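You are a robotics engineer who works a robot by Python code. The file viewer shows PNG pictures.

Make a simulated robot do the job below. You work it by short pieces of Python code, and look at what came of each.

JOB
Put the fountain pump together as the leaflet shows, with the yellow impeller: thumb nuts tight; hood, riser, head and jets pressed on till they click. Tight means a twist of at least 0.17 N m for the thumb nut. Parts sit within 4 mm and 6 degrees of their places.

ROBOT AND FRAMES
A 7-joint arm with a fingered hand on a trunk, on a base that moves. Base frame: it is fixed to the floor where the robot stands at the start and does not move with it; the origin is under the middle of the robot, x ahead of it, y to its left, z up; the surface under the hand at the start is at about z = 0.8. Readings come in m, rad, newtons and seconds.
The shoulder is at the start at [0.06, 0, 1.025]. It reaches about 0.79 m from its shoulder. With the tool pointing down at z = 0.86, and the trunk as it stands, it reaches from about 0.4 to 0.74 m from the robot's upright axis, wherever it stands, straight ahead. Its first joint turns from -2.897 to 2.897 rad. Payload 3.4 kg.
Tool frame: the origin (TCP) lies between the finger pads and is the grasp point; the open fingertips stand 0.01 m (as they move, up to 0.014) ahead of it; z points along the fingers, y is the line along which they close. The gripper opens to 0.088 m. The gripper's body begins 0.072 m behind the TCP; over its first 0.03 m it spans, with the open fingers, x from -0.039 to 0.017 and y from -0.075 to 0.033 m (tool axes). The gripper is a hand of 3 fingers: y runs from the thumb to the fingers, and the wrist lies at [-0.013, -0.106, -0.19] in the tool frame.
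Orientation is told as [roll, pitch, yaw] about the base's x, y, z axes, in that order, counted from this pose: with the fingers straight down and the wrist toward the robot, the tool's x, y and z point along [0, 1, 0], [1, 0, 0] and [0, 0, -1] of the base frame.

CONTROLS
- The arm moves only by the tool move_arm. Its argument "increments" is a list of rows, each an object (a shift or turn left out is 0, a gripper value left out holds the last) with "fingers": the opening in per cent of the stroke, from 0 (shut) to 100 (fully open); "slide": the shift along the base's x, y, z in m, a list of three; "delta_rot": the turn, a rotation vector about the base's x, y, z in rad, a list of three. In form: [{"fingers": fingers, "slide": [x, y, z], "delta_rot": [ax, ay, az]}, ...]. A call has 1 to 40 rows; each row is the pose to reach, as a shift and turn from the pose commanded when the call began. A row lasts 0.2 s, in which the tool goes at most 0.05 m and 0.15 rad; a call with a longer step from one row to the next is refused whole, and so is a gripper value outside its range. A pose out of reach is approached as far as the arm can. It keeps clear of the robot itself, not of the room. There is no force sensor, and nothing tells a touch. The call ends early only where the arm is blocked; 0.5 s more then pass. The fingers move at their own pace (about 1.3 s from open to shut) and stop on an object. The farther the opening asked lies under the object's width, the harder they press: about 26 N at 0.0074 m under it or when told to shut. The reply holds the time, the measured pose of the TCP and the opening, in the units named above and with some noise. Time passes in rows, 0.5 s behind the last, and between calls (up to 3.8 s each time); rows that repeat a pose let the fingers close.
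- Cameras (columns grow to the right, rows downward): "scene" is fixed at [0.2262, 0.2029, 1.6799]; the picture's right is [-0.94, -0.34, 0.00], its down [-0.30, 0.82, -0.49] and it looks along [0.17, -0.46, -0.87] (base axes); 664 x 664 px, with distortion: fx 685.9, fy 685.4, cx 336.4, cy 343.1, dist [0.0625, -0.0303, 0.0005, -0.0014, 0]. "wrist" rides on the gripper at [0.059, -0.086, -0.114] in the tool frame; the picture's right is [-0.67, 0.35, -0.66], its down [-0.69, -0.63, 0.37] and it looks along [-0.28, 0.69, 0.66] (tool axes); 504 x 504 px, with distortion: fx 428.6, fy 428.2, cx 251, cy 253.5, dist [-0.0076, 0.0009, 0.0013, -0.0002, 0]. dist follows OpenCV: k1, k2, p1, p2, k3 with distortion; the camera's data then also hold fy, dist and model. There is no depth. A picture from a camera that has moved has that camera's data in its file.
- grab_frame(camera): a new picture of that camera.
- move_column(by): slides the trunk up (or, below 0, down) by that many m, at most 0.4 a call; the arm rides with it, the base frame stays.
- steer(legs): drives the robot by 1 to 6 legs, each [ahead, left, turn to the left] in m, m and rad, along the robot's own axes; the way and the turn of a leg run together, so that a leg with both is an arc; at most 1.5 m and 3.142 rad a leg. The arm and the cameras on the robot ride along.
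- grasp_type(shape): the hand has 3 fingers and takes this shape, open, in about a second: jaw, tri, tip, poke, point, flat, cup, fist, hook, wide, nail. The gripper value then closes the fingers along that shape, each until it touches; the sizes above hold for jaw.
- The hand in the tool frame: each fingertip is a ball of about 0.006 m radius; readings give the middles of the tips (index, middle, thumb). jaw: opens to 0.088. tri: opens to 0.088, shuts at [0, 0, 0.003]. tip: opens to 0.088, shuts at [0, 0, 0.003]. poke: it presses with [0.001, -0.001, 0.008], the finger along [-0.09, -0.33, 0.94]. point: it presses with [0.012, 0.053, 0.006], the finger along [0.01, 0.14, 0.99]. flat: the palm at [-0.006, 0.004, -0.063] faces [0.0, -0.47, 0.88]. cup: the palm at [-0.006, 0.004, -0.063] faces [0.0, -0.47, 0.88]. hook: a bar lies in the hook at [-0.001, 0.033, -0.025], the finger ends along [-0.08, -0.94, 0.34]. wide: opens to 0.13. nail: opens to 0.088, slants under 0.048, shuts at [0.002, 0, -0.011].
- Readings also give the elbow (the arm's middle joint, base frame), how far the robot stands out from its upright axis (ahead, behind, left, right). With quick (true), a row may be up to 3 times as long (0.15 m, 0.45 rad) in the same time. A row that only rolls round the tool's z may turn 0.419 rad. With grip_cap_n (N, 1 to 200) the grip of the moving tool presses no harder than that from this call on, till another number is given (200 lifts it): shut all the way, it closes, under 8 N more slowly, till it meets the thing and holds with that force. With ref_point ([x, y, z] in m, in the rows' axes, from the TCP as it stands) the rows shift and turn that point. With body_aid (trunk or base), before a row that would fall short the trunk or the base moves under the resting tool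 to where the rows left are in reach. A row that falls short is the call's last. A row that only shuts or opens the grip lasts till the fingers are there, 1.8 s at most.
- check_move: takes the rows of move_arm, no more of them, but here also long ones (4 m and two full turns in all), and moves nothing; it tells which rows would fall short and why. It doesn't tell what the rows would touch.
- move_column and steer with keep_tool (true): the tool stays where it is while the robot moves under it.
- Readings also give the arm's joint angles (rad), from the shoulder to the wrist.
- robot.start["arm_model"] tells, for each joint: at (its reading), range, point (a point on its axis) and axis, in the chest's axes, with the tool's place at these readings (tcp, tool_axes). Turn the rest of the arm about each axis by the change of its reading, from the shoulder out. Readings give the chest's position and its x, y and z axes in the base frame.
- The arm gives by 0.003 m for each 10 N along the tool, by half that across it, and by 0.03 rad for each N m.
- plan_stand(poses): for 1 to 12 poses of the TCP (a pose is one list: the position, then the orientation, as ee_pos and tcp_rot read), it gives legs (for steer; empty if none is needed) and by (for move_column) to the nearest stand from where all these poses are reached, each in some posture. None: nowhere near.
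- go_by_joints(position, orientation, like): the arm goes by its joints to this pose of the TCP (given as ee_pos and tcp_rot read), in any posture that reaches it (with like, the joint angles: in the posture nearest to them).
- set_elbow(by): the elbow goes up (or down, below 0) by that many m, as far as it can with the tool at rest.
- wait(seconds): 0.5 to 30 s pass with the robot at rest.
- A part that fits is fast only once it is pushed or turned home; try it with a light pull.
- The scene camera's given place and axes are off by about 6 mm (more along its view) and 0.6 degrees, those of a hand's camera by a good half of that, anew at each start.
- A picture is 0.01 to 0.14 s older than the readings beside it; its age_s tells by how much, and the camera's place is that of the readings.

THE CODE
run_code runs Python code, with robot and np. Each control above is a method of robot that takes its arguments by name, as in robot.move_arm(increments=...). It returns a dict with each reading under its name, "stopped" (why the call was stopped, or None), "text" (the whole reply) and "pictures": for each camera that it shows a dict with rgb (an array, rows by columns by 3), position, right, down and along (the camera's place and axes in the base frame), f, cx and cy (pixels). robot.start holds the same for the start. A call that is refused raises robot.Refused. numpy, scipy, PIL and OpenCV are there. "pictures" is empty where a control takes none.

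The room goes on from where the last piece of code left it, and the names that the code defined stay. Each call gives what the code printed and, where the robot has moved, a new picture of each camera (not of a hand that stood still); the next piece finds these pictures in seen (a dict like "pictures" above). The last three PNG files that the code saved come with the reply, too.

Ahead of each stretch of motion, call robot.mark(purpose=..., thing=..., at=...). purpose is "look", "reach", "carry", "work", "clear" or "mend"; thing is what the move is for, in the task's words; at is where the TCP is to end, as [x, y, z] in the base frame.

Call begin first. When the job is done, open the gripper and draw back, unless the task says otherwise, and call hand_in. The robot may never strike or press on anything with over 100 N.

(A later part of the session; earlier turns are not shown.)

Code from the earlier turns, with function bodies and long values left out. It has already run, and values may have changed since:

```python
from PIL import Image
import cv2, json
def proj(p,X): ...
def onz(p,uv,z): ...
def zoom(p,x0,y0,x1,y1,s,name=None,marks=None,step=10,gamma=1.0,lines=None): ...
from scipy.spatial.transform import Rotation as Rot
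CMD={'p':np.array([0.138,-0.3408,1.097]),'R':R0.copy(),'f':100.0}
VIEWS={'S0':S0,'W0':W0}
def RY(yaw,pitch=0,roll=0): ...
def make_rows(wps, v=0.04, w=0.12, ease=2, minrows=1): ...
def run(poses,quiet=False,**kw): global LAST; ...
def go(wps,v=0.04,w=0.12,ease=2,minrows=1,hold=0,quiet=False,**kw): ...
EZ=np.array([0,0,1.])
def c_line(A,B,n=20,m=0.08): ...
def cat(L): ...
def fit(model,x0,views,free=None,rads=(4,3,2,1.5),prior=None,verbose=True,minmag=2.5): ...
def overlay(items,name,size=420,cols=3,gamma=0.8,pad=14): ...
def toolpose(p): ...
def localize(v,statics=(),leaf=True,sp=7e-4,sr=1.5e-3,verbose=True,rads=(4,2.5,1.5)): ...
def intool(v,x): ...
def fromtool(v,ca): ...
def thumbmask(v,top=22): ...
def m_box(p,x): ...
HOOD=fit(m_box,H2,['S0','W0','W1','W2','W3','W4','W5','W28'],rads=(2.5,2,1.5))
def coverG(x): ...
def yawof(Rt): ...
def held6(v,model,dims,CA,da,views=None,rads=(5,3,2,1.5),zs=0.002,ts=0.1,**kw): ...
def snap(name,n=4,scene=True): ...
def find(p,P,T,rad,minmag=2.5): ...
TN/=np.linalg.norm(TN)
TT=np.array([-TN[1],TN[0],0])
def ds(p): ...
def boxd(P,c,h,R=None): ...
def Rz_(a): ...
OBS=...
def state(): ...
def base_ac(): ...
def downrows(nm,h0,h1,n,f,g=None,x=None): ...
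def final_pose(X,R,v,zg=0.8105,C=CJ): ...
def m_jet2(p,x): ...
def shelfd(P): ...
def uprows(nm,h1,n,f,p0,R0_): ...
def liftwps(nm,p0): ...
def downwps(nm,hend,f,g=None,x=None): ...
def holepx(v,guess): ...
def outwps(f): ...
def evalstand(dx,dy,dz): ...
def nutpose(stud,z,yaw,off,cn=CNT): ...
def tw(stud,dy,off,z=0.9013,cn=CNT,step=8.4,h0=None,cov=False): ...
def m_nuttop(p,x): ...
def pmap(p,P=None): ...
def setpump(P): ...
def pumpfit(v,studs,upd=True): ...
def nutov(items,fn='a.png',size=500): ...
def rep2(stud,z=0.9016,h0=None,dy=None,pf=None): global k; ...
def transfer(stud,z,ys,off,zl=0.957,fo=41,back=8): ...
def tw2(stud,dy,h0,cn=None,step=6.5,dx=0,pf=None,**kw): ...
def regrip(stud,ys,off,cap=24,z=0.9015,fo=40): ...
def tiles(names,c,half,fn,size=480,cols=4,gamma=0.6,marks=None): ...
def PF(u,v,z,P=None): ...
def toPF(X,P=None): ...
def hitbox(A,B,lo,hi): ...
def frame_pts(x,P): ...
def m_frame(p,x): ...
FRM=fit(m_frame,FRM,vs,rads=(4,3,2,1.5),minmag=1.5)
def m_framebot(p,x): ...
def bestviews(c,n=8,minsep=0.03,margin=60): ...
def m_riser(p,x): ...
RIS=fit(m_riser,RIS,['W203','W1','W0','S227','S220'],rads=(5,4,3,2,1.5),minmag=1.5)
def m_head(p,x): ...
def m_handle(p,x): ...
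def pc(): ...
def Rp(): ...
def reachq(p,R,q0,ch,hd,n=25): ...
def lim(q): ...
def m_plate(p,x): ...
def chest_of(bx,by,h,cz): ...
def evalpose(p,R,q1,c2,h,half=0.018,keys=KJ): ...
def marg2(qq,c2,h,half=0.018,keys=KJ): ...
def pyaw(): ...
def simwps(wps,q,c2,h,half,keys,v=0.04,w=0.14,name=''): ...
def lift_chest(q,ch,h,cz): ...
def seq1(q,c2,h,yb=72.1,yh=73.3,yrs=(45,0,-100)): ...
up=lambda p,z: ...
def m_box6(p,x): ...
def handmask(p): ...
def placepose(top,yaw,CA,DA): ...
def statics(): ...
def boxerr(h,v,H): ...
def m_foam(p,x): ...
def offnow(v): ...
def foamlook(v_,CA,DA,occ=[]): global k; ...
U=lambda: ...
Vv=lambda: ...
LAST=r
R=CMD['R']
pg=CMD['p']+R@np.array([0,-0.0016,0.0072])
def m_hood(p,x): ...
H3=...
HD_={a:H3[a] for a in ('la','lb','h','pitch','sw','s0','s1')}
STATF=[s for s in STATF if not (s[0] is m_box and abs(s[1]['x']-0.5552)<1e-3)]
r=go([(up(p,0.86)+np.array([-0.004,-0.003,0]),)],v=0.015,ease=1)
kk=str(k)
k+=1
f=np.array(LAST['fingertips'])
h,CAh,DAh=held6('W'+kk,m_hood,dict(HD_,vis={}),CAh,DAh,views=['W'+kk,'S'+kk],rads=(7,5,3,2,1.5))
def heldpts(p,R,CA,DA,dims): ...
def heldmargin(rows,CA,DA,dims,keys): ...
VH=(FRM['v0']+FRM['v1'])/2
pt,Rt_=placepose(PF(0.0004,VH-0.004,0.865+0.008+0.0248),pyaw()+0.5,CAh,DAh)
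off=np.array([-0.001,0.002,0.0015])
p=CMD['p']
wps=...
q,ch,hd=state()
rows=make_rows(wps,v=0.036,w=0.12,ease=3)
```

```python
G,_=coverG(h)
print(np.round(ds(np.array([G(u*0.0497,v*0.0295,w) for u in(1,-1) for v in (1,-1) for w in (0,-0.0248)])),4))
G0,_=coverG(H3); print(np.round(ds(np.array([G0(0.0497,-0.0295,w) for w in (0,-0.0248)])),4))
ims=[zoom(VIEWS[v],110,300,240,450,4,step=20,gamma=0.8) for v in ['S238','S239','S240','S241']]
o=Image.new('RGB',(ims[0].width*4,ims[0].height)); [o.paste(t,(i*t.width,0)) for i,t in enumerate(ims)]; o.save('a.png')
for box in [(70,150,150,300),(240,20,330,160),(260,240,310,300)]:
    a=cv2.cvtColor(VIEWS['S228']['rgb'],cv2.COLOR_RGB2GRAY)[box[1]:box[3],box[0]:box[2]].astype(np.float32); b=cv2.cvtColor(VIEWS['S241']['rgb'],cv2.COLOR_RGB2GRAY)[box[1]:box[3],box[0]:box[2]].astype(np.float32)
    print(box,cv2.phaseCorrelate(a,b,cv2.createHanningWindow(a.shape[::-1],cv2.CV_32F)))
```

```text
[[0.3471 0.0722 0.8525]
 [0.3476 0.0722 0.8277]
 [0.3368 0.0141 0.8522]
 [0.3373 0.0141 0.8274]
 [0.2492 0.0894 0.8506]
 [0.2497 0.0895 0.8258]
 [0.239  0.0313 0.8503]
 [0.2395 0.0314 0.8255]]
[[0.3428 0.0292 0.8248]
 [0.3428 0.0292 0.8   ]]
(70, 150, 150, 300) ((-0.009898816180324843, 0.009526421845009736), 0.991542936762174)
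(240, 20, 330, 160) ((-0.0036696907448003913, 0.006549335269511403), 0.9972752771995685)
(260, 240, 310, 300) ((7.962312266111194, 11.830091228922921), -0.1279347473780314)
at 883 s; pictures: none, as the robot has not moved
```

```python
p=CMD['p']
pt,Rt_=placepose(PF(0.0004,VH-0.002,0.908+0.0248),pyaw()+0.5,CAh,DAh); off=np.array([-0.001,0.002,0.0015])
wps=[(p-TN*0.022+TT*0.005+EZ*0.008,RY(74)),(np.array([0.495,-0.09,0.905]),RY(74)),(np.array([0.425,-0.19,0.972]),RY(72)),(PF(0,-0.02,0.985),RY(72)),(PF(0,VH+0.012,0.965),RY(80)),(pt-off,Rt_)]
q,ch,hd=state(); simwps(wps,q,ch,hd,0.012,('leaf','pump','riser','foams'))
rows=make_rows(wps,v=0.036,w=0.12,ease=3); mm=heldmargin(rows,CAh,DAh,HD_,('leaf','pump','foamsin','riser')); print(mm)
if min(m for m,_ in mm)>=3:
    r=run(rows); print(r['fingertips'])
    def hoodlook(CA,DA,rads=(4,3,2,1.5),tv=None):
        global k
        kk=str(k); k+=1; snap(kk); thumbmask('W'+kk,22)
        # keep the held hood out of the localisation
        p=VIEWS['W'+kk]; x=dict(HD_,**fromtool('W'+kk,CA)); x['a']=yawof(toolpose(p)[1])+DA; G,_=coverG(x); M0=p['mask'].copy()
        hull=cv2.convexHull(np.clip(proj(p,np.array([G(u*0.052,v*0.032,w) for u in(1,-1) for v in (1,-1) for w in (0.002,-0.027)])),-2000,2000).astype(np.int32)); cv2.fillConvexPoly(p['mask'],hull,1)
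        localize('W'+kk,statics()+FSTAT,sp=5e-4,sr=1e-3); p['mask']=M0
        h,CA,DA=held6('W'+kk,m_hood,dict(HD_,vis={},atpump=True),CA,DA,views=['W'+kk,'S'+kk],rads=rads); e=boxerr(h,VH,0.0248)
        overlay([('W'+kk,m_hood,h),('S'+kk,m_hood,h)],'a.png',size=700); return h,CA,DA,e,'W'+kk
    def m_frameout(p,x):
        G=lambda u,v,z: PF(u,v,z); lu=FRM['lu']
        return [c_line(G(lu,FRM['v1'],0.8253),G(-lu,FRM['v1'],0.8253),24),c_line(G(-lu,FRM['v1'],0.8253),G(-lu,FRM['v0'],0.8253),12),c_line(G(-lu,FRM['v1'],0.8253),G(-lu,FRM['v1'],0.848),6,0.15),c_line(G(lu,FRM['v1'],0.8253),G(lu,FRM['v1'],0.848),6,0.15),c_line(G(-lu,FRM['v0'],0.8253),G(-lu,FRM['v0'],0.848),6,0.15)]
    FSTAT=[(m_frameout,{}),(m_riser,RIS)]
    h,CAh,DAh,e,vw=hoodlook(CAh,DAh,rads=(9,7,5,3,2,1.5))
```

```text
14 {'arm': (66, 'leaf', 1), 'body': (57, 'leaf', 1), 'fing': (46, 'pump', 10)} lim 0.11 q6 1.1 step 0.17 [ 0.61  0.79 -0.39  1.05  0.62  1.9  -2.55]
[(4, 'leaf'), (16, 'leaf'), (37, 'leaf'), (59, 'leaf'), (75, 'leaf'), (90, 'leaf'), (79, 'pump'), (54, 'pump'), (42, 'pump'), (33, 'pump'), (20, 'pump'), (21, 'pump'), (21, 'pump'), (28, 'pump'), (26, 'pump'), (15, 'pump'), (11, 'pump')]
t 887.2 ee [0.3451, -0.4226, 0.9407] rot [ 1.   0.1 85.4] w 0.0044 cmd [ 0.3457 -0.4229  0.9409] stopped None q [0.614, 0.785, -0.389, 1.054, 0.618, 1.901, -2.541]
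[[0.0027, 0.0044, 0.0032], [-0.0096, 0.0056, 0.0042], [-0.0016, -0.0161, 0.0016]]
W242 leaf 17 edges 468 med 0.39 corr [ 0.3  0.5  0.2 -1.5  1.1 -0.3] sd [0.11 0.09 0.06] tool [ 0.345  -0.4236  0.9408] tool-cmd mm [-0.7 -0.7 -0.1] deg [ 0.18  0.23 -0.21]
{'x': (0.3476, 0.0001), 'y': (-0.426, 0.0001), 'z': (0.9257, 0.0001), 'tx': (-0.0225, 0.0037), 'ty': (0.0485, 0.0043), 'a': (-0.1707, 0.002)} n 183 med 0.69
in tool (array([-0.003 , -0.0021,  0.0151]), array([ 0.045 ,  0.0452, -0.998 ])) da deg -95.36
top uvz [  2.9  -0.9 925.7] bottom [  3.7  -2.  900.9] yaw err 2.75 tilt [-1.3  2.8]
at 887 s; pictures: scene, wrist, a.png
```

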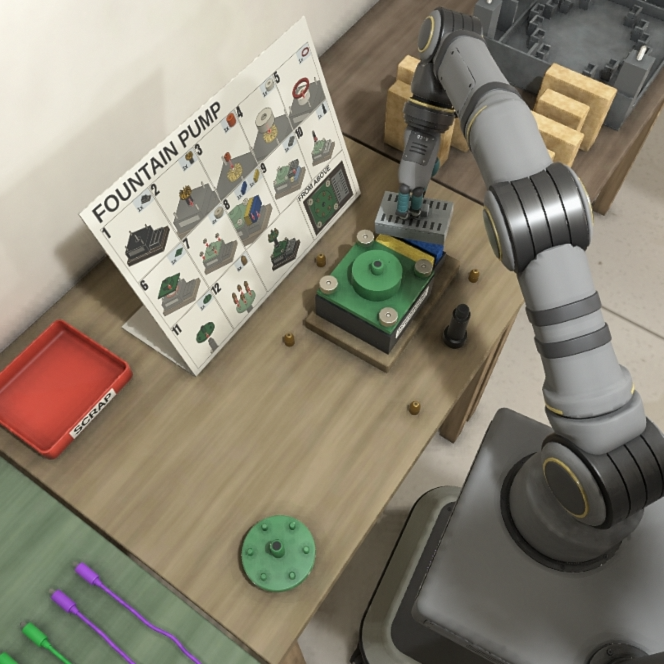

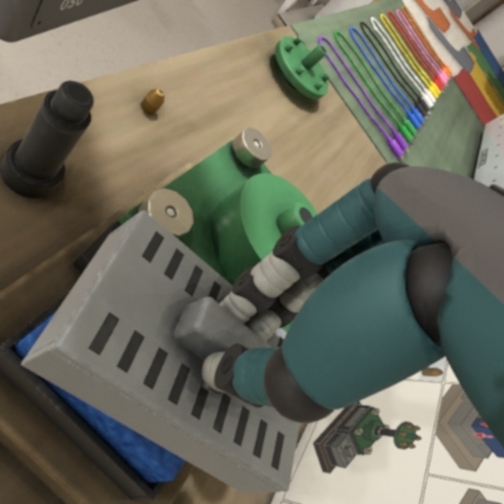

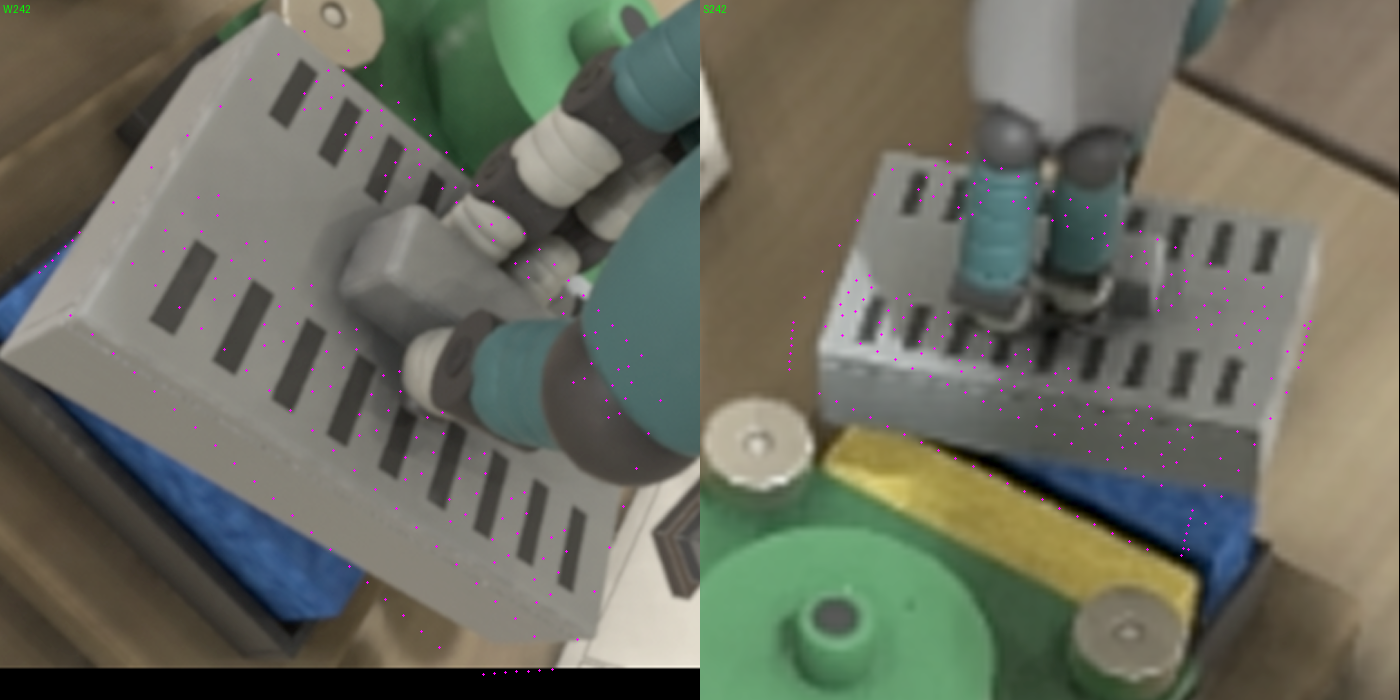

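```python
def score(model,x,views):
    sc=[]
    for v in views:
        p=VIEWS[v]; P,T=cat(model(p,x)); e,nr,ok=find(p,P,T,2,2.5); sc.append(np.minimum(np.abs(((proj(p,P)-e)*nr).sum(1))[ok],1.0))
    sc=np.concatenate(sc); return float((1-sc).sum())
def hoodfit(kk,CA,DA,das=(0,),verbose=True):
    best=None; v='W'+kk; t,Rt=toolpose(VIEWS[v]); vs=[v,'S'+kk]
    for d in das:
        x=dict(HD_,vis={},atpump=True,**fromtool(v,CA)); x['a']=yawof(Rt)+DA+np.radians(d)
        pr={'z':(x['z'],0.0005),'tx':(x['tx'],0.03),'ty':(x['ty'],0.03)}
        x=fit(m_hood,dict(x,s0=x['s0']),vs,free=['x','y','z','tx','ty','a'],rads=(5,3,2,1.5),prior=pr,verbose=False); s=score(m_hood,x,vs)
        if best is None or s>best[0]: best=(s,x)
    h=best[1]; CA=intool(v,h); DA=h['a']-yawof(Rt); print('score',round(best[0]),'in tool',np.round(1000*CA[0],1),np.round(CA[1],3),'da',round(np.degrees(DA),2),'tips',np.round(1000*np.array(VIEWS[v]['rd']['fingertips']),1).tolist())
    overlay([(v,m_hood,h),('S'+kk,m_hood,h)],'a.png',size=700); return h,CA,DA
CA0=(np.array([-0.001,-0.0055,0.0098]),np.array([0,0,-1.]))
h,CAh,DAh=hoodfit('242',CA0,-np.pi/2,das=(0,3,6,9,12)); e=boxerr(h,VH,0.0248)
```

```text
score 248 in tool [-1.6 -6.3  9.9] [-0.068  0.049 -0.997] da -82.49 tips [[2.7, 4.4, 3.2], [-9.6, 5.6, 4.2], [-1.6, -16.1, 1.6]]
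top uvz [  2.2  -5.3 930.9] bottom [  0.2  -6.8 906.2] yaw err 15.62 tilt [5.2 2.5]
at 887 s; pictures: a.png
```

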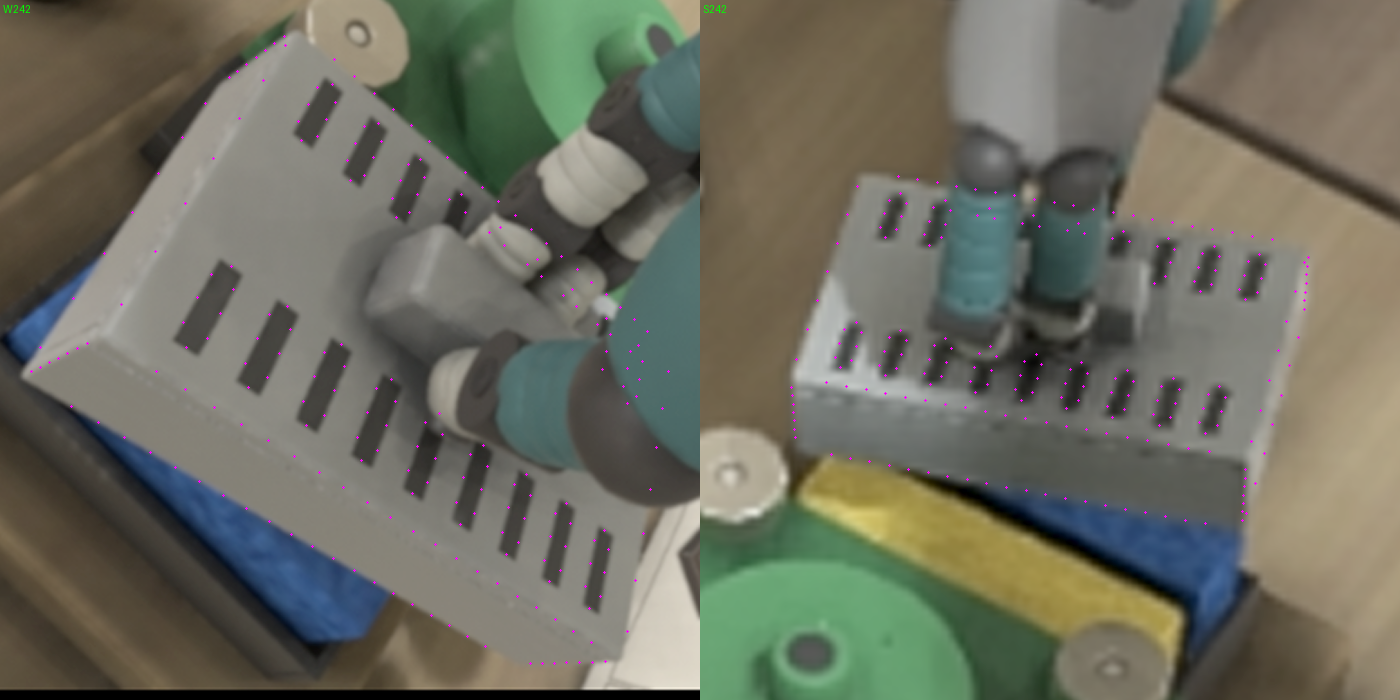

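```python
def hoodlook(CA,DA,das=(0,)):
    global k
    kk=str(k); k+=1; snap(kk); thumbmask('W'+kk,22)
    p=VIEWS['W'+kk]; x=dict(HD_,**fromtool('W'+kk,CA)); x['a']=yawof(toolpose(p)[1])+DA; G,_=coverG(x); M0=p['mask'].copy()
    hull=cv2.convexHull(np.clip(proj(p,np.array([G(u*0.052,v*0.032,w) for u in(1,-1) for v in (1,-1) for w in (0.002,-0.027)])),-2000,2000).astype(np.int32)); cv2.fillConvexPoly(p['mask'],hull,1)
    localize('W'+kk,statics()+FSTAT,sp=5e-4,sr=1e-3); p['mask']=M0
    h,CA,DA=hoodfit(kk,CA,DA,das); e=boxerr(h,VH,0.0248); return h,CA,DA,e,'W'+kk
off=np.array([-0.0007,-0.0003,0.0005])
pt,Rt_=placepose(PF(0.0004,VH-0.003,0.865+0.008+0.0248),pyaw()+0.5,CAh,DAh)
wps=[(up(pt-off,0.938),Rt_),(pt-off,Rt_)]
rows=make_rows(wps,v=0.012,w=0.08,ease=1); print(heldmargin(rows,CAh,DAh,HD_,('pump','foamsin')))
r=run(rows)
h,CAh,DAh,e,vw=hoodlook(CAh,DAh,das=(0,-3,3,-6,-9,-12))
```

```text
[(3, 'pump'), (4, 'pump'), (5, 'pump'), (7, 'pump'), (9, 'pump'), (8, 'pump'), (8, 'pump'), (8, 'foamsin')]
t 889.3 ee [0.3431, -0.4196, 0.9078] rot [-3.9 -2.9 70.5] w 0.0031 cmd [ 0.3452 -0.4209  0.9074] stopped None q [0.653, 0.705, -0.382, 1.316, 0.763, 1.677, -2.499]
W243 leaf 4 edges 266 med 0.57 corr [ 0.8  1.   0.2 -2.   0.1 -3.2] sd [0.12 0.11 0.08] tool [ 0.3444 -0.421   0.9078] tool-cmd mm [-0.8 -0.1  0.4] deg [ 0.32  0.09 -0.06]
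score 216 in tool [-0.3 -7.5 10.6] [-0.143 -0.009 -0.99 ] da -92.85 tips [[6.4, 2.5, 2.7], [-11.1, 3.2, 2.8], [-1.3, -18.2, 2.6]]
top uvz [ -1.2  -3.7 896.9] bottom [ -2.9  -1.9 872.2] yaw err -9.84 tilt [ 3.1 -4.9]
at 889 s; pictures: scene, wrist, a.png
```

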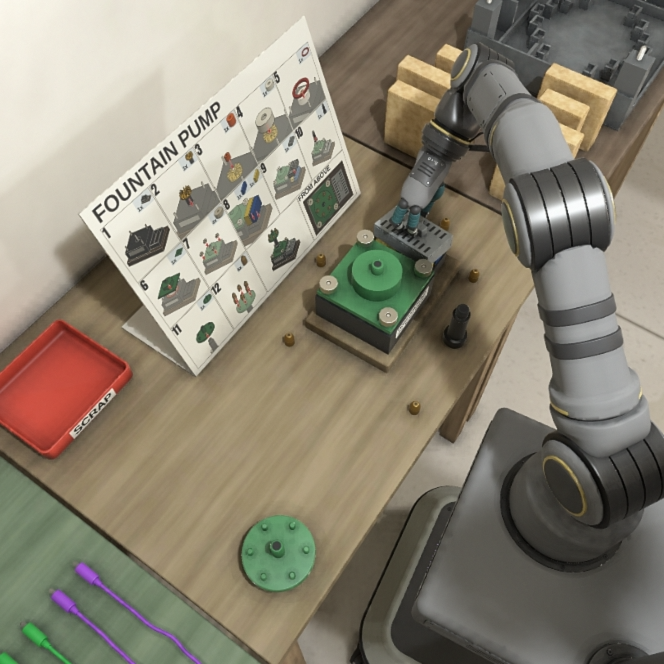

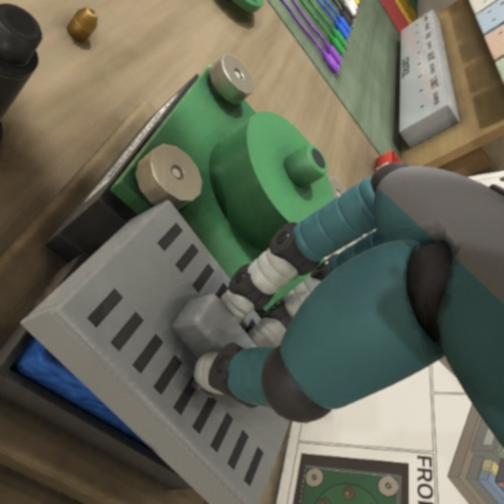

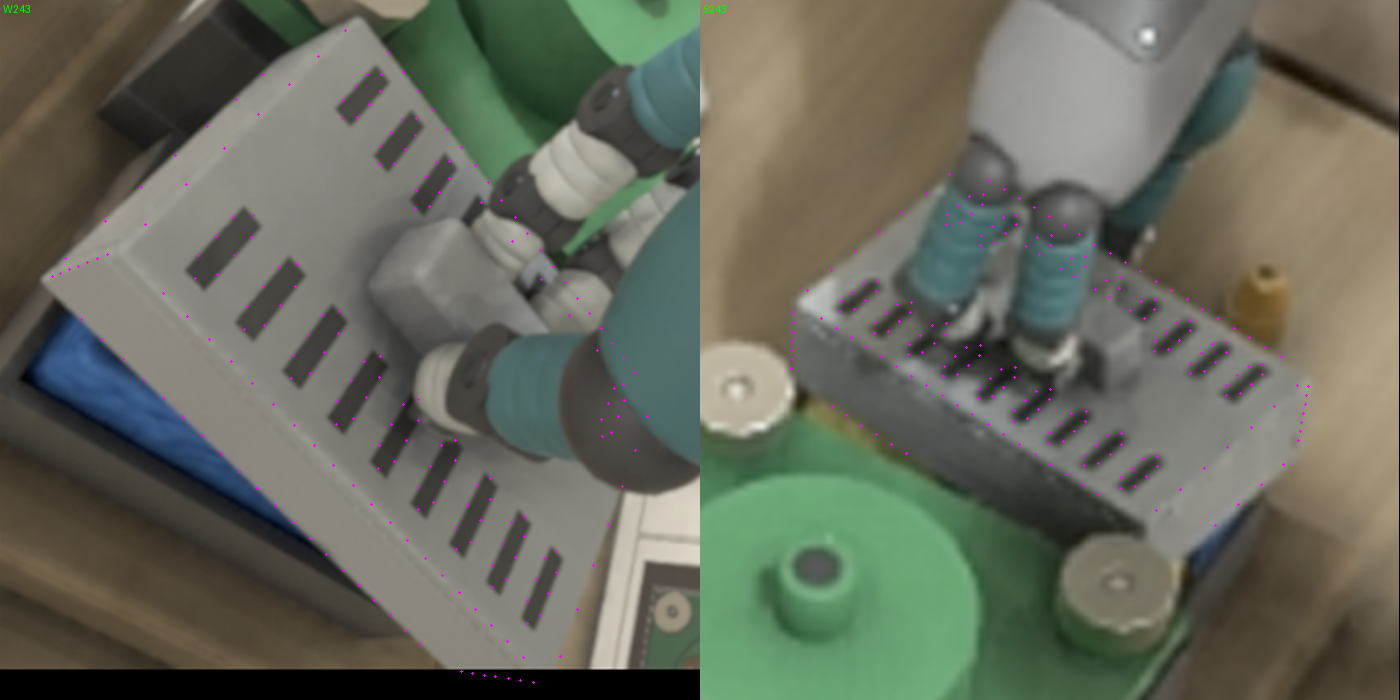

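```python
off=offnow(vw)
pt,Rt_=placepose(PF(0.0004,VH-0.003,0.865+0.008+0.0248),pyaw()+0.5,CAh,DAh)
rows=make_rows([(pt-off,Rt_)],v=0.004,w=0.06,ease=1); print(len(rows),heldmargin(rows,CAh,DAh,HD_,('pump','foamsin')))
r=run(rows,grip_cap_n=10)
h,CAh,DAh,e,vw=hoodlook(CAh,DAh,das=(0,-3,3,-6,6,9))
```

```text
5 [(1, 'pump'), (3, 'pump'), (5, 'pump'), (7, 'foamsin'), (8, 'foamsin')]
t 890.8 ee [0.3441, -0.4182, 0.9073] rot [-8.3  0.5 80.8] w 0.005 cmd [ 0.3449 -0.4196  0.9077] stopped None q [0.637, 0.675, -0.363, 1.337, 0.688, 1.655, -2.667]
W244 leaf 6 edges 393 med 0.54 corr [ 0.7  0.4 -0.3 -2.2 -0.3 -2.9] sd [0.1  0.09 0.06] tool [ 0.3447 -0.4197  0.9075] tool-cmd mm [-0.3 -0.1 -0.2] deg [0.03 0.07 0.02]
score 227 in tool [-0.7 -7.  10.7] [-0.146  0.07  -0.987] da -90.07 tips [[4.3, 5.3, 3.2], [-9.3, 4.7, 4.2], [-1.2, -17.0, 2.7]]
top uvz [  1.3  -2.4 897.1] bottom [  1.3  -4.3 872.4] yaw err 3.27 tilt [1.  4.4]
at 891 s; pictures: scene, wrist, a.png
```

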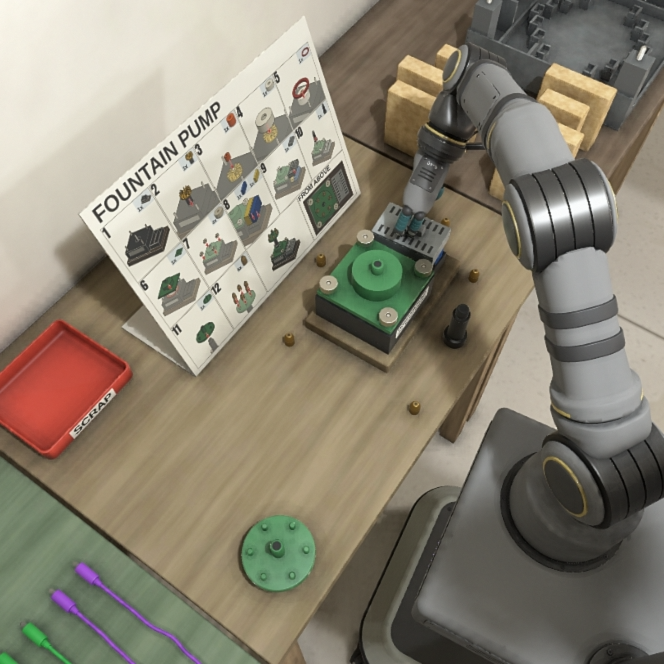

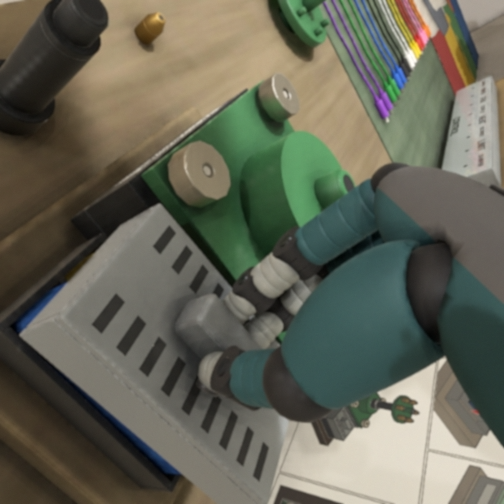

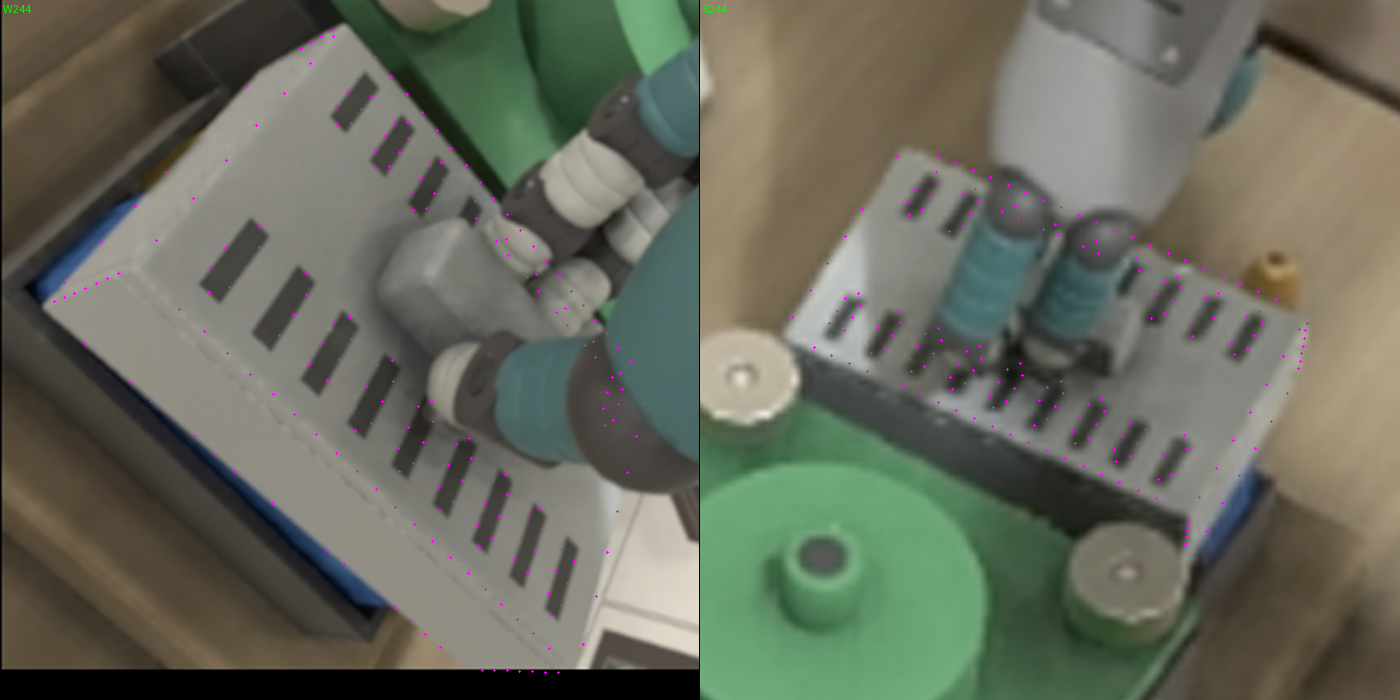

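```python
off=offnow(vw)
pt,Rt_=placepose(PF(0.0004,VH-0.0006,0.865+0.004+0.0248),pyaw()+0.5,CAh,DAh)
rows=make_rows([(pt-off,Rt_)],v=0.003,w=0.04,ease=1); print(len(rows),heldmargin(rows,CAh,DAh,HD_,('pump','foamsin')))
r=run(rows)
h,CAh,DAh,e,vw=hoodlook(CAh,DAh,das=(0,-3,3,-6,6))
```

```text
4 [(5, 'foamsin'), (5, 'foamsin'), (5, 'foamsin'), (4, 'foamsin')]
t 892.1 ee [0.3431, -0.4179, 0.905] rot [-8.4 -4.2 78.3] w 0.0051 cmd [ 0.3445 -0.4185  0.905 ] stopped None q [0.682, 0.712, -0.346, 1.314, 0.742, 1.703, -2.648]
W245 leaf 5 edges 389 med 0.49 corr [-0.1  0.1  0.4 -1.   1.3 -2.4] sd [0.1  0.09 0.06] tool [ 0.3433 -0.4185  0.9049] tool-cmd mm [-1.2 -0.  -0.1] deg [ 0.19  0.12 -0.  ]
score 215 in tool [-0.2 -7.  10.9] [-0.142  0.068 -0.988] da -91.39 tips [[4.3, 5.2, 5.0], [-9.3, 4.7, 4.2], [-0.8, -17.2, 3.3]]
top uvz [ -1.   -0.7 893.6] bottom [ -1.   -0.6 868.8] yaw err -0.54 tilt [-0.1 -0.2]
at 892 s; pictures: scene, wrist, a.png
```

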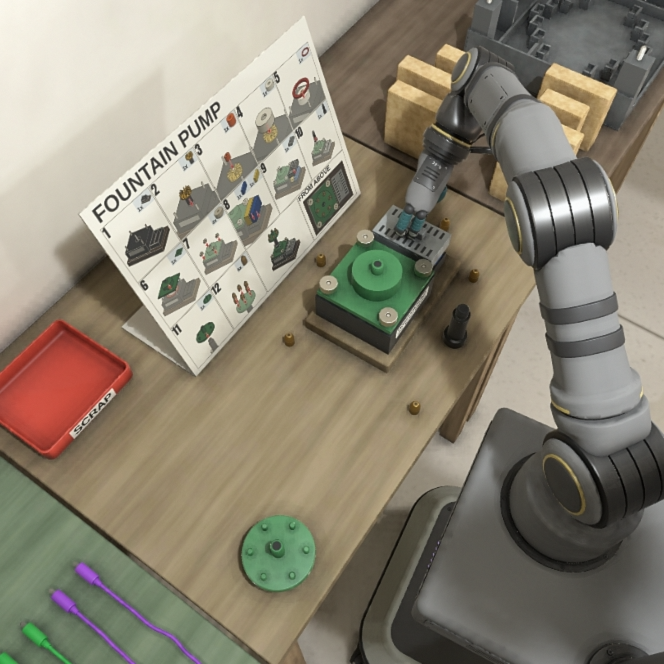

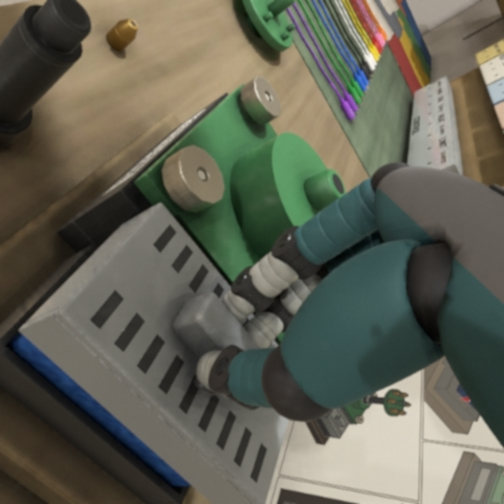

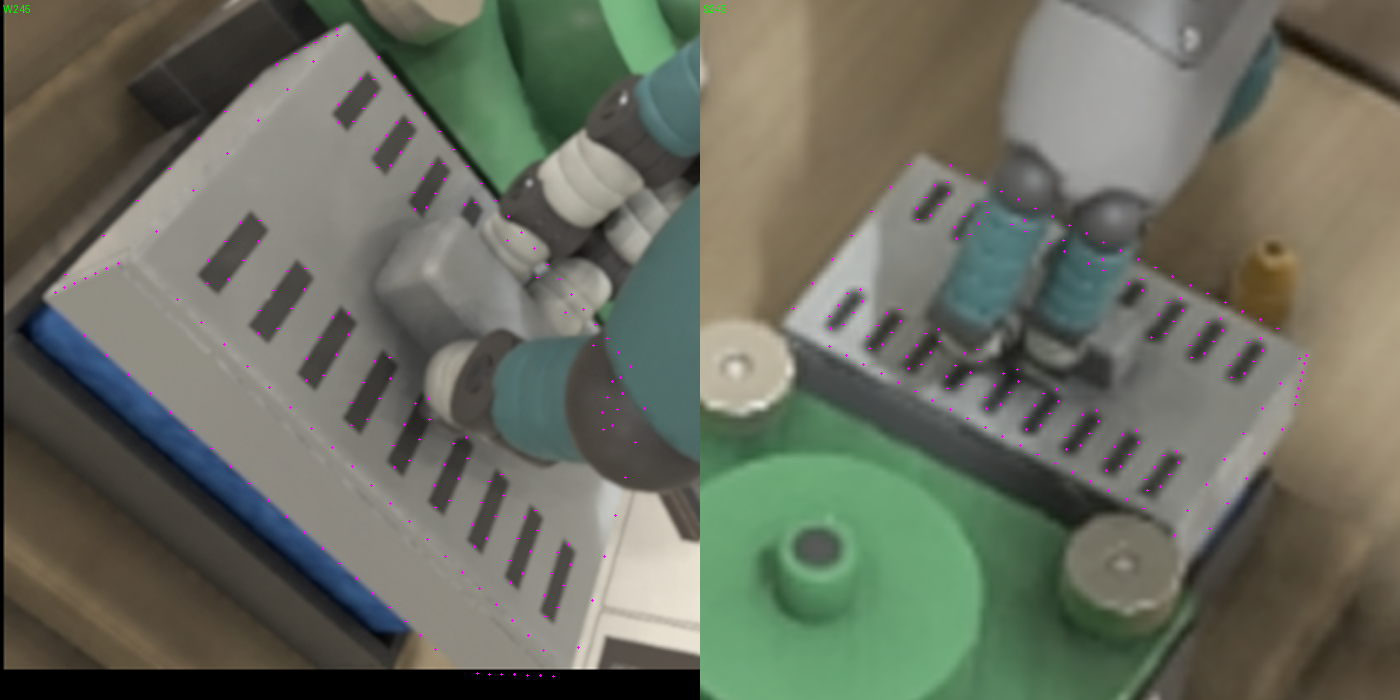

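```python
def moveheld(d,dyaw=0,CA=None):
    CA=CAh if CA is None else CA; c=CMD['p']+CMD['R']@CA[0]; R=Rot.from_rotvec(EZ*np.radians(dyaw)).as_matrix()@CMD['R']; return c+np.array(d)-R@CA[0],R
p,R=moveheld(U()*0.0016,1.0)
r=run([(p-EZ*0.001,R,0),(p-EZ*0.003,R,0),(p-EZ*0.006,R,0),(p-EZ*0.009,R,0),(p-EZ*0.011,R,0)],quiet=True)
h,CAh,DAh,e,vw=hoodlook(CAh,DAh,das=(0,-3,3))
```

```text
W246 leaf 2 edges 419 med 0.49 corr [ 0.2  0.6 -0.5 -0.4  0.  -1.8] sd [0.09 0.08 0.07] tool [ 0.3446 -0.419   0.8941] tool-cmd mm [-1.4 -0.2  0.2] deg [ 0.22  0.03 -0.06]
score 207 in tool [-0.2 -7.1 10.9] [-0.142  0.069 -0.988] da -91.42 tips [[5.9, 5.5, 3.2], [-9.3, 4.7, 4.2], [-0.8, -17.2, 3.3]]
top uvz [  0.5  -1.  882.9] bottom [  0.5  -0.9 858.1] yaw err 0.38 tilt [-0.2 -0.2]
at 894 s; pictures: scene, wrist, a.png
```

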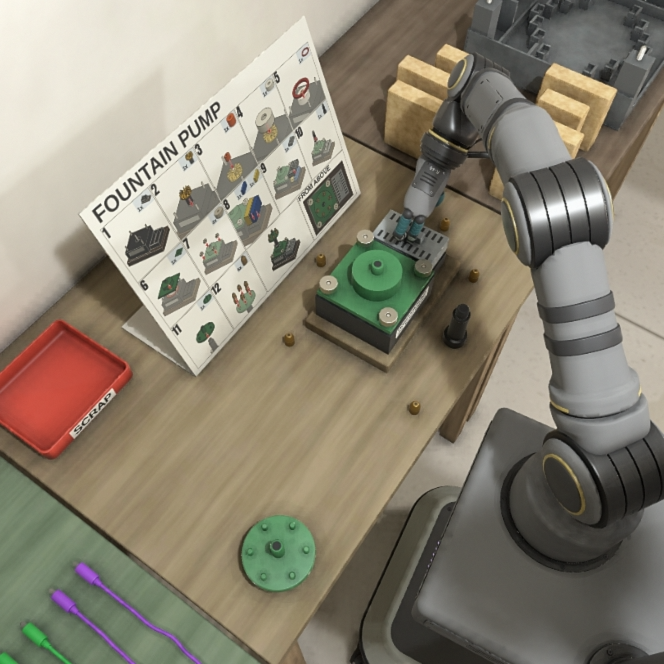

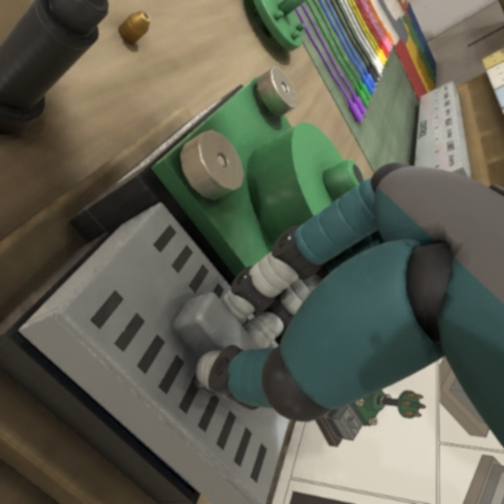

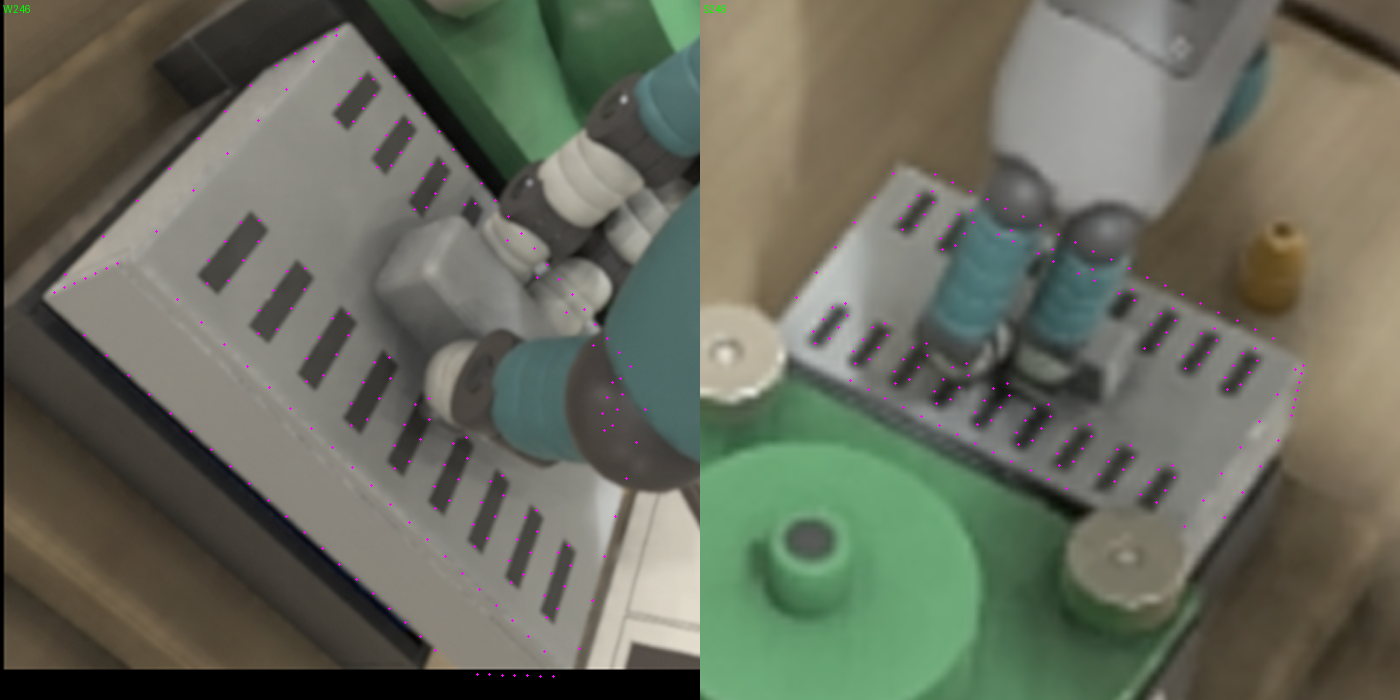

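```python
p,R=moveheld(-U()*0.0004+Vv()*0.0008,-0.3)
r=run([(p-EZ*0.002,R,0),(p-EZ*0.005,R,0),(p-EZ*0.008,R,0),(p-EZ*0.0105,R,0)],quiet=True)
h,CAh,DAh,e,vw=hoodlook(CAh,DAh,das=(0,-3,3))
```

```text
W247 leaf 3 edges 355 med 0.51 corr [ 1.4  0.8  0.4 -0.9  0.6 -1.4] sd [0.1  0.09 0.07] tool [ 0.3445 -0.4184  0.8851] tool-cmd mm [-1.3 -0.5  1.6] deg [ 0.01  0.03 -0.22]
score 200 in tool [-0.1 -7.  10.5] [-0.152  0.075 -0.986] da -93.16 tips [[4.3, 6.4, 2.8], [-9.5, 3.6, 3.9], [0.2, -16.7, 1.9]]
top uvz [ -0.   -0.5 874.2] bottom [ -0.2  -0.6 849.4] yaw err -1.82 tilt [0.5 0.2]
at 895 s; pictures: scene, wrist, a.png
```

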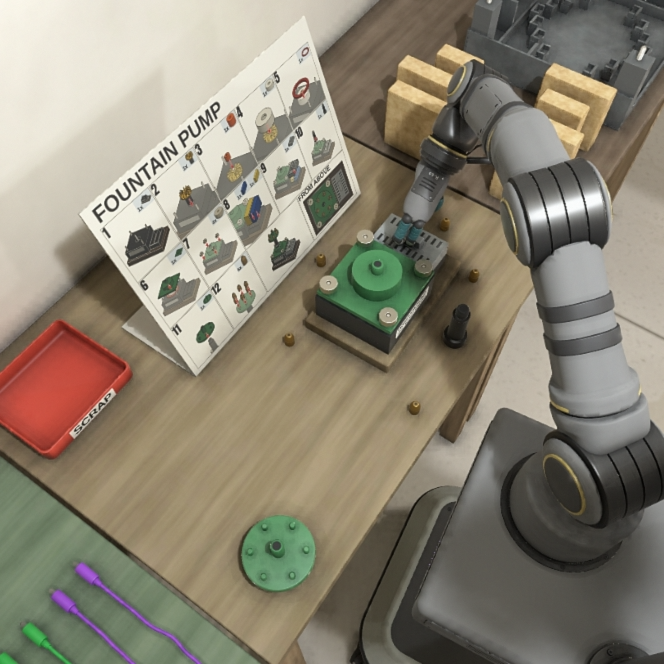

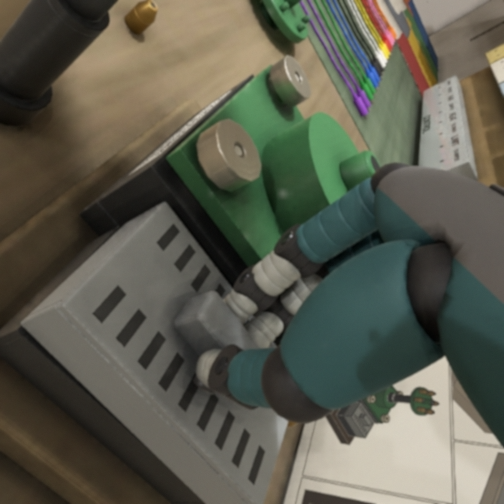

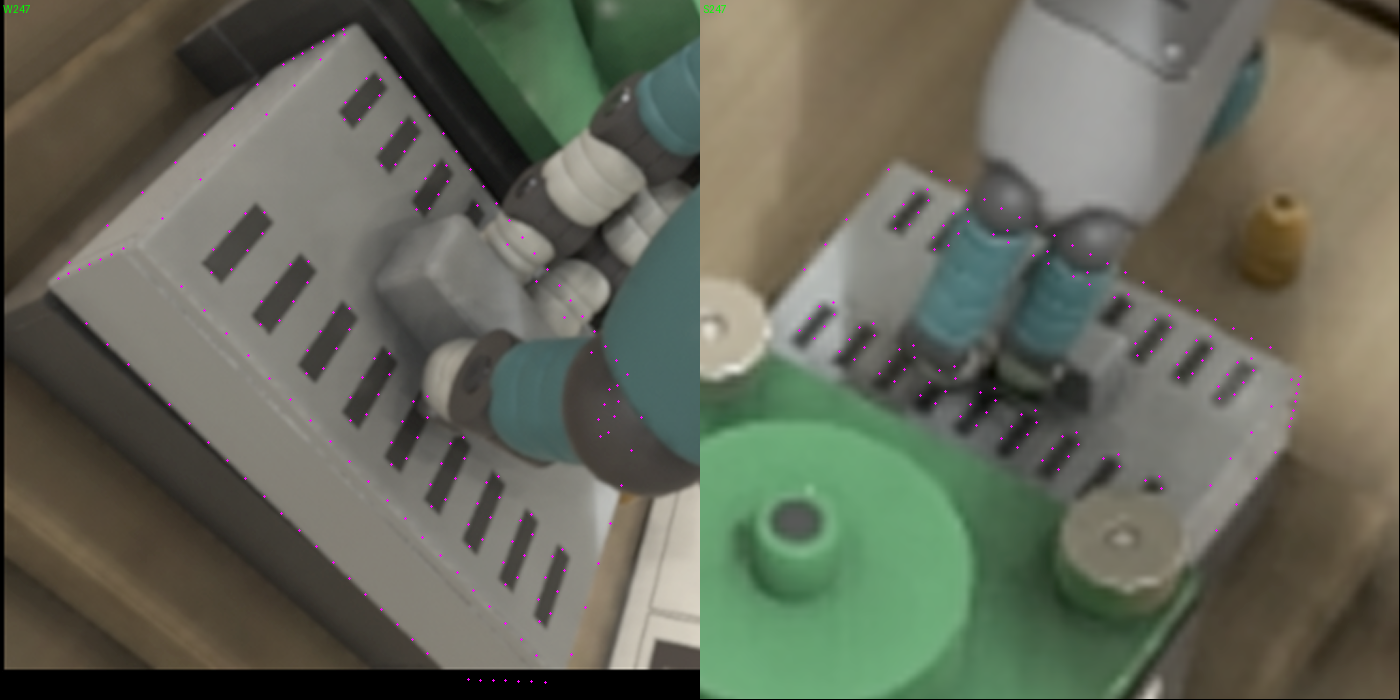

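```python
robot.mark(purpose='work',thing='hood',at=[float(a) for a in CMD['p']-EZ*0.002])
p,R=moveheld(Vv()*0.0003,1.3); PH0=p.copy()
r=run([(p-EZ*0.001,R,0),(p-EZ*0.003,R,0),(p-EZ*0.005,R,0),(p-EZ*0.0065,R,0)],quiet=True)
h,CAh,DAh,e,vw=hoodlook(CAh,DAh,das=(0,-3,3))
```

```text
W248 leaf 9 edges 376 med 0.52 corr [ 0.6  1.1 -0.8 -0.8  0.8 -2.5] sd [0.1  0.08 0.06] tool [ 0.344  -0.4189  0.8843] tool-cmd mm [-1.7 -1.2  7.3] deg [-0.51  0.1  -0.1 ]
score 195 in tool [-0.5 -6.6 10.1] [-0.153  0.066 -0.986] da -94.55 tips [[4.3, 6.4, 2.8], [-8.5, 5.2, 4.4], [-0.5, -16.2, 1.8]]
top uvz [  0.1  -0.6 874. ] bottom [ -0.1  -0.8 849.2] yaw err -1.79 tilt [0.5 0.2]
at 896 s; pictures: scene, wrist, a.png
```

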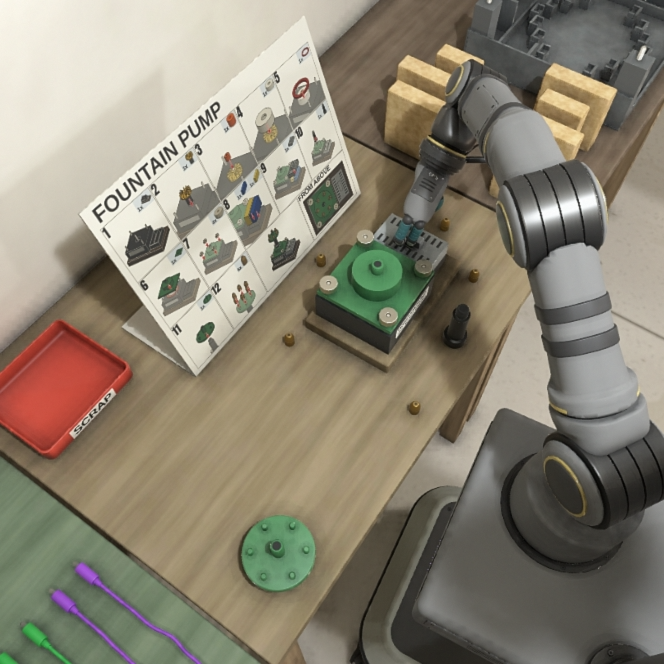

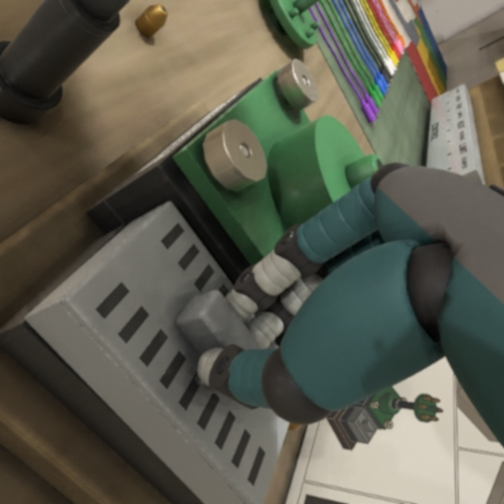

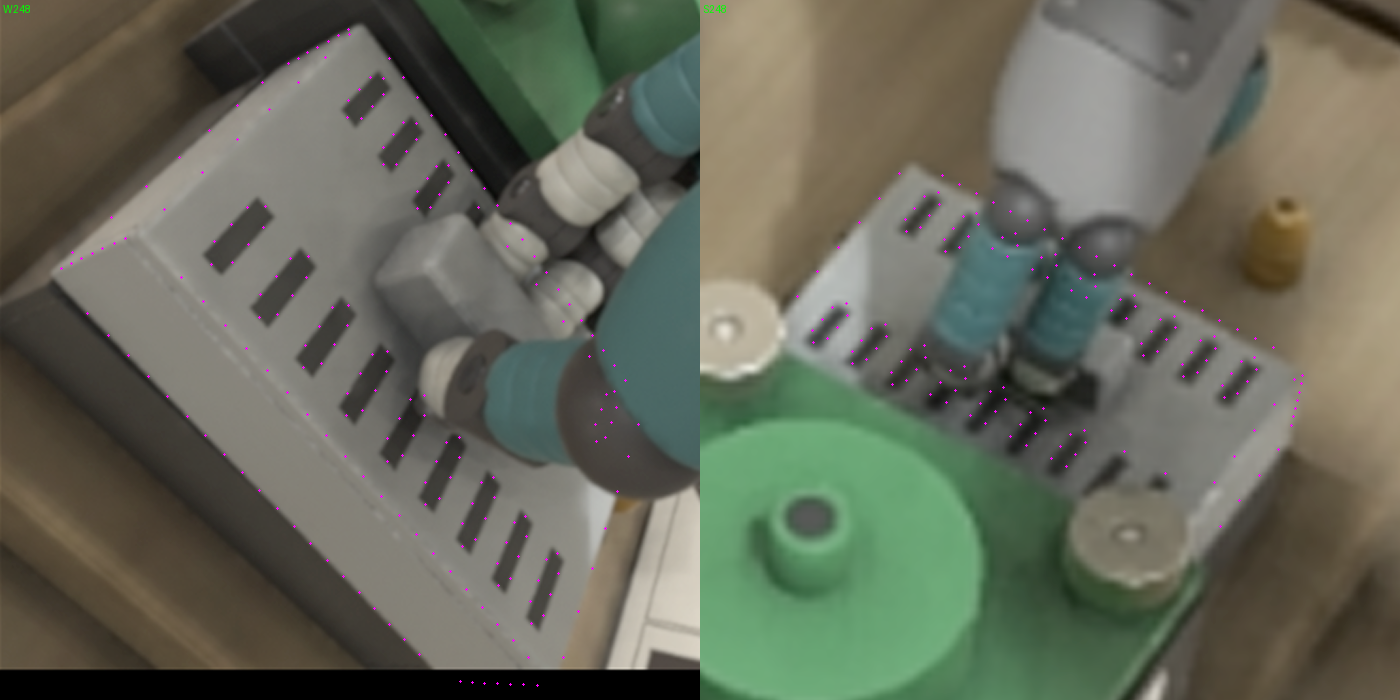

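```python
R=CMD['R']; zc=0.8848   # tool height at rest on the hood
p=CMD['p'].copy()
r=run([(up(p,zc-0.003),R,0),(up(p,zc+0.001),R,0),(up(p,zc+0.0035),R,0)],quiet=True)
h,CAh,DAh,e,vw=hoodlook(CAh,DAh,das=(0,-3,3))
```

```text
W249 leaf 10 edges 357 med 0.46 corr [-0.1  0.5 -1.   0.5  0.5 -1.5] sd [0.1  0.08 0.06] tool [ 0.3442 -0.4185  0.8849] tool-cmd mm [-1.5 -0.8 -3.4] deg [ 0.04  0.3  -0.08]
score 207 in tool [-0.3 -7.1 10.7] [-0.147  0.075 -0.986] da -94.56 tips [[4.3, 6.4, 2.8], [-8.5, 4.4, 3.7], [-0.5, -16.5, 1.9]]
top uvz [  0.1  -0.6 873.9] bottom [ -0.1  -0.7 849.1] yaw err -1.81 tilt [0.5 0.2]
at 897 s; pictures: scene, wrist, a.png
```

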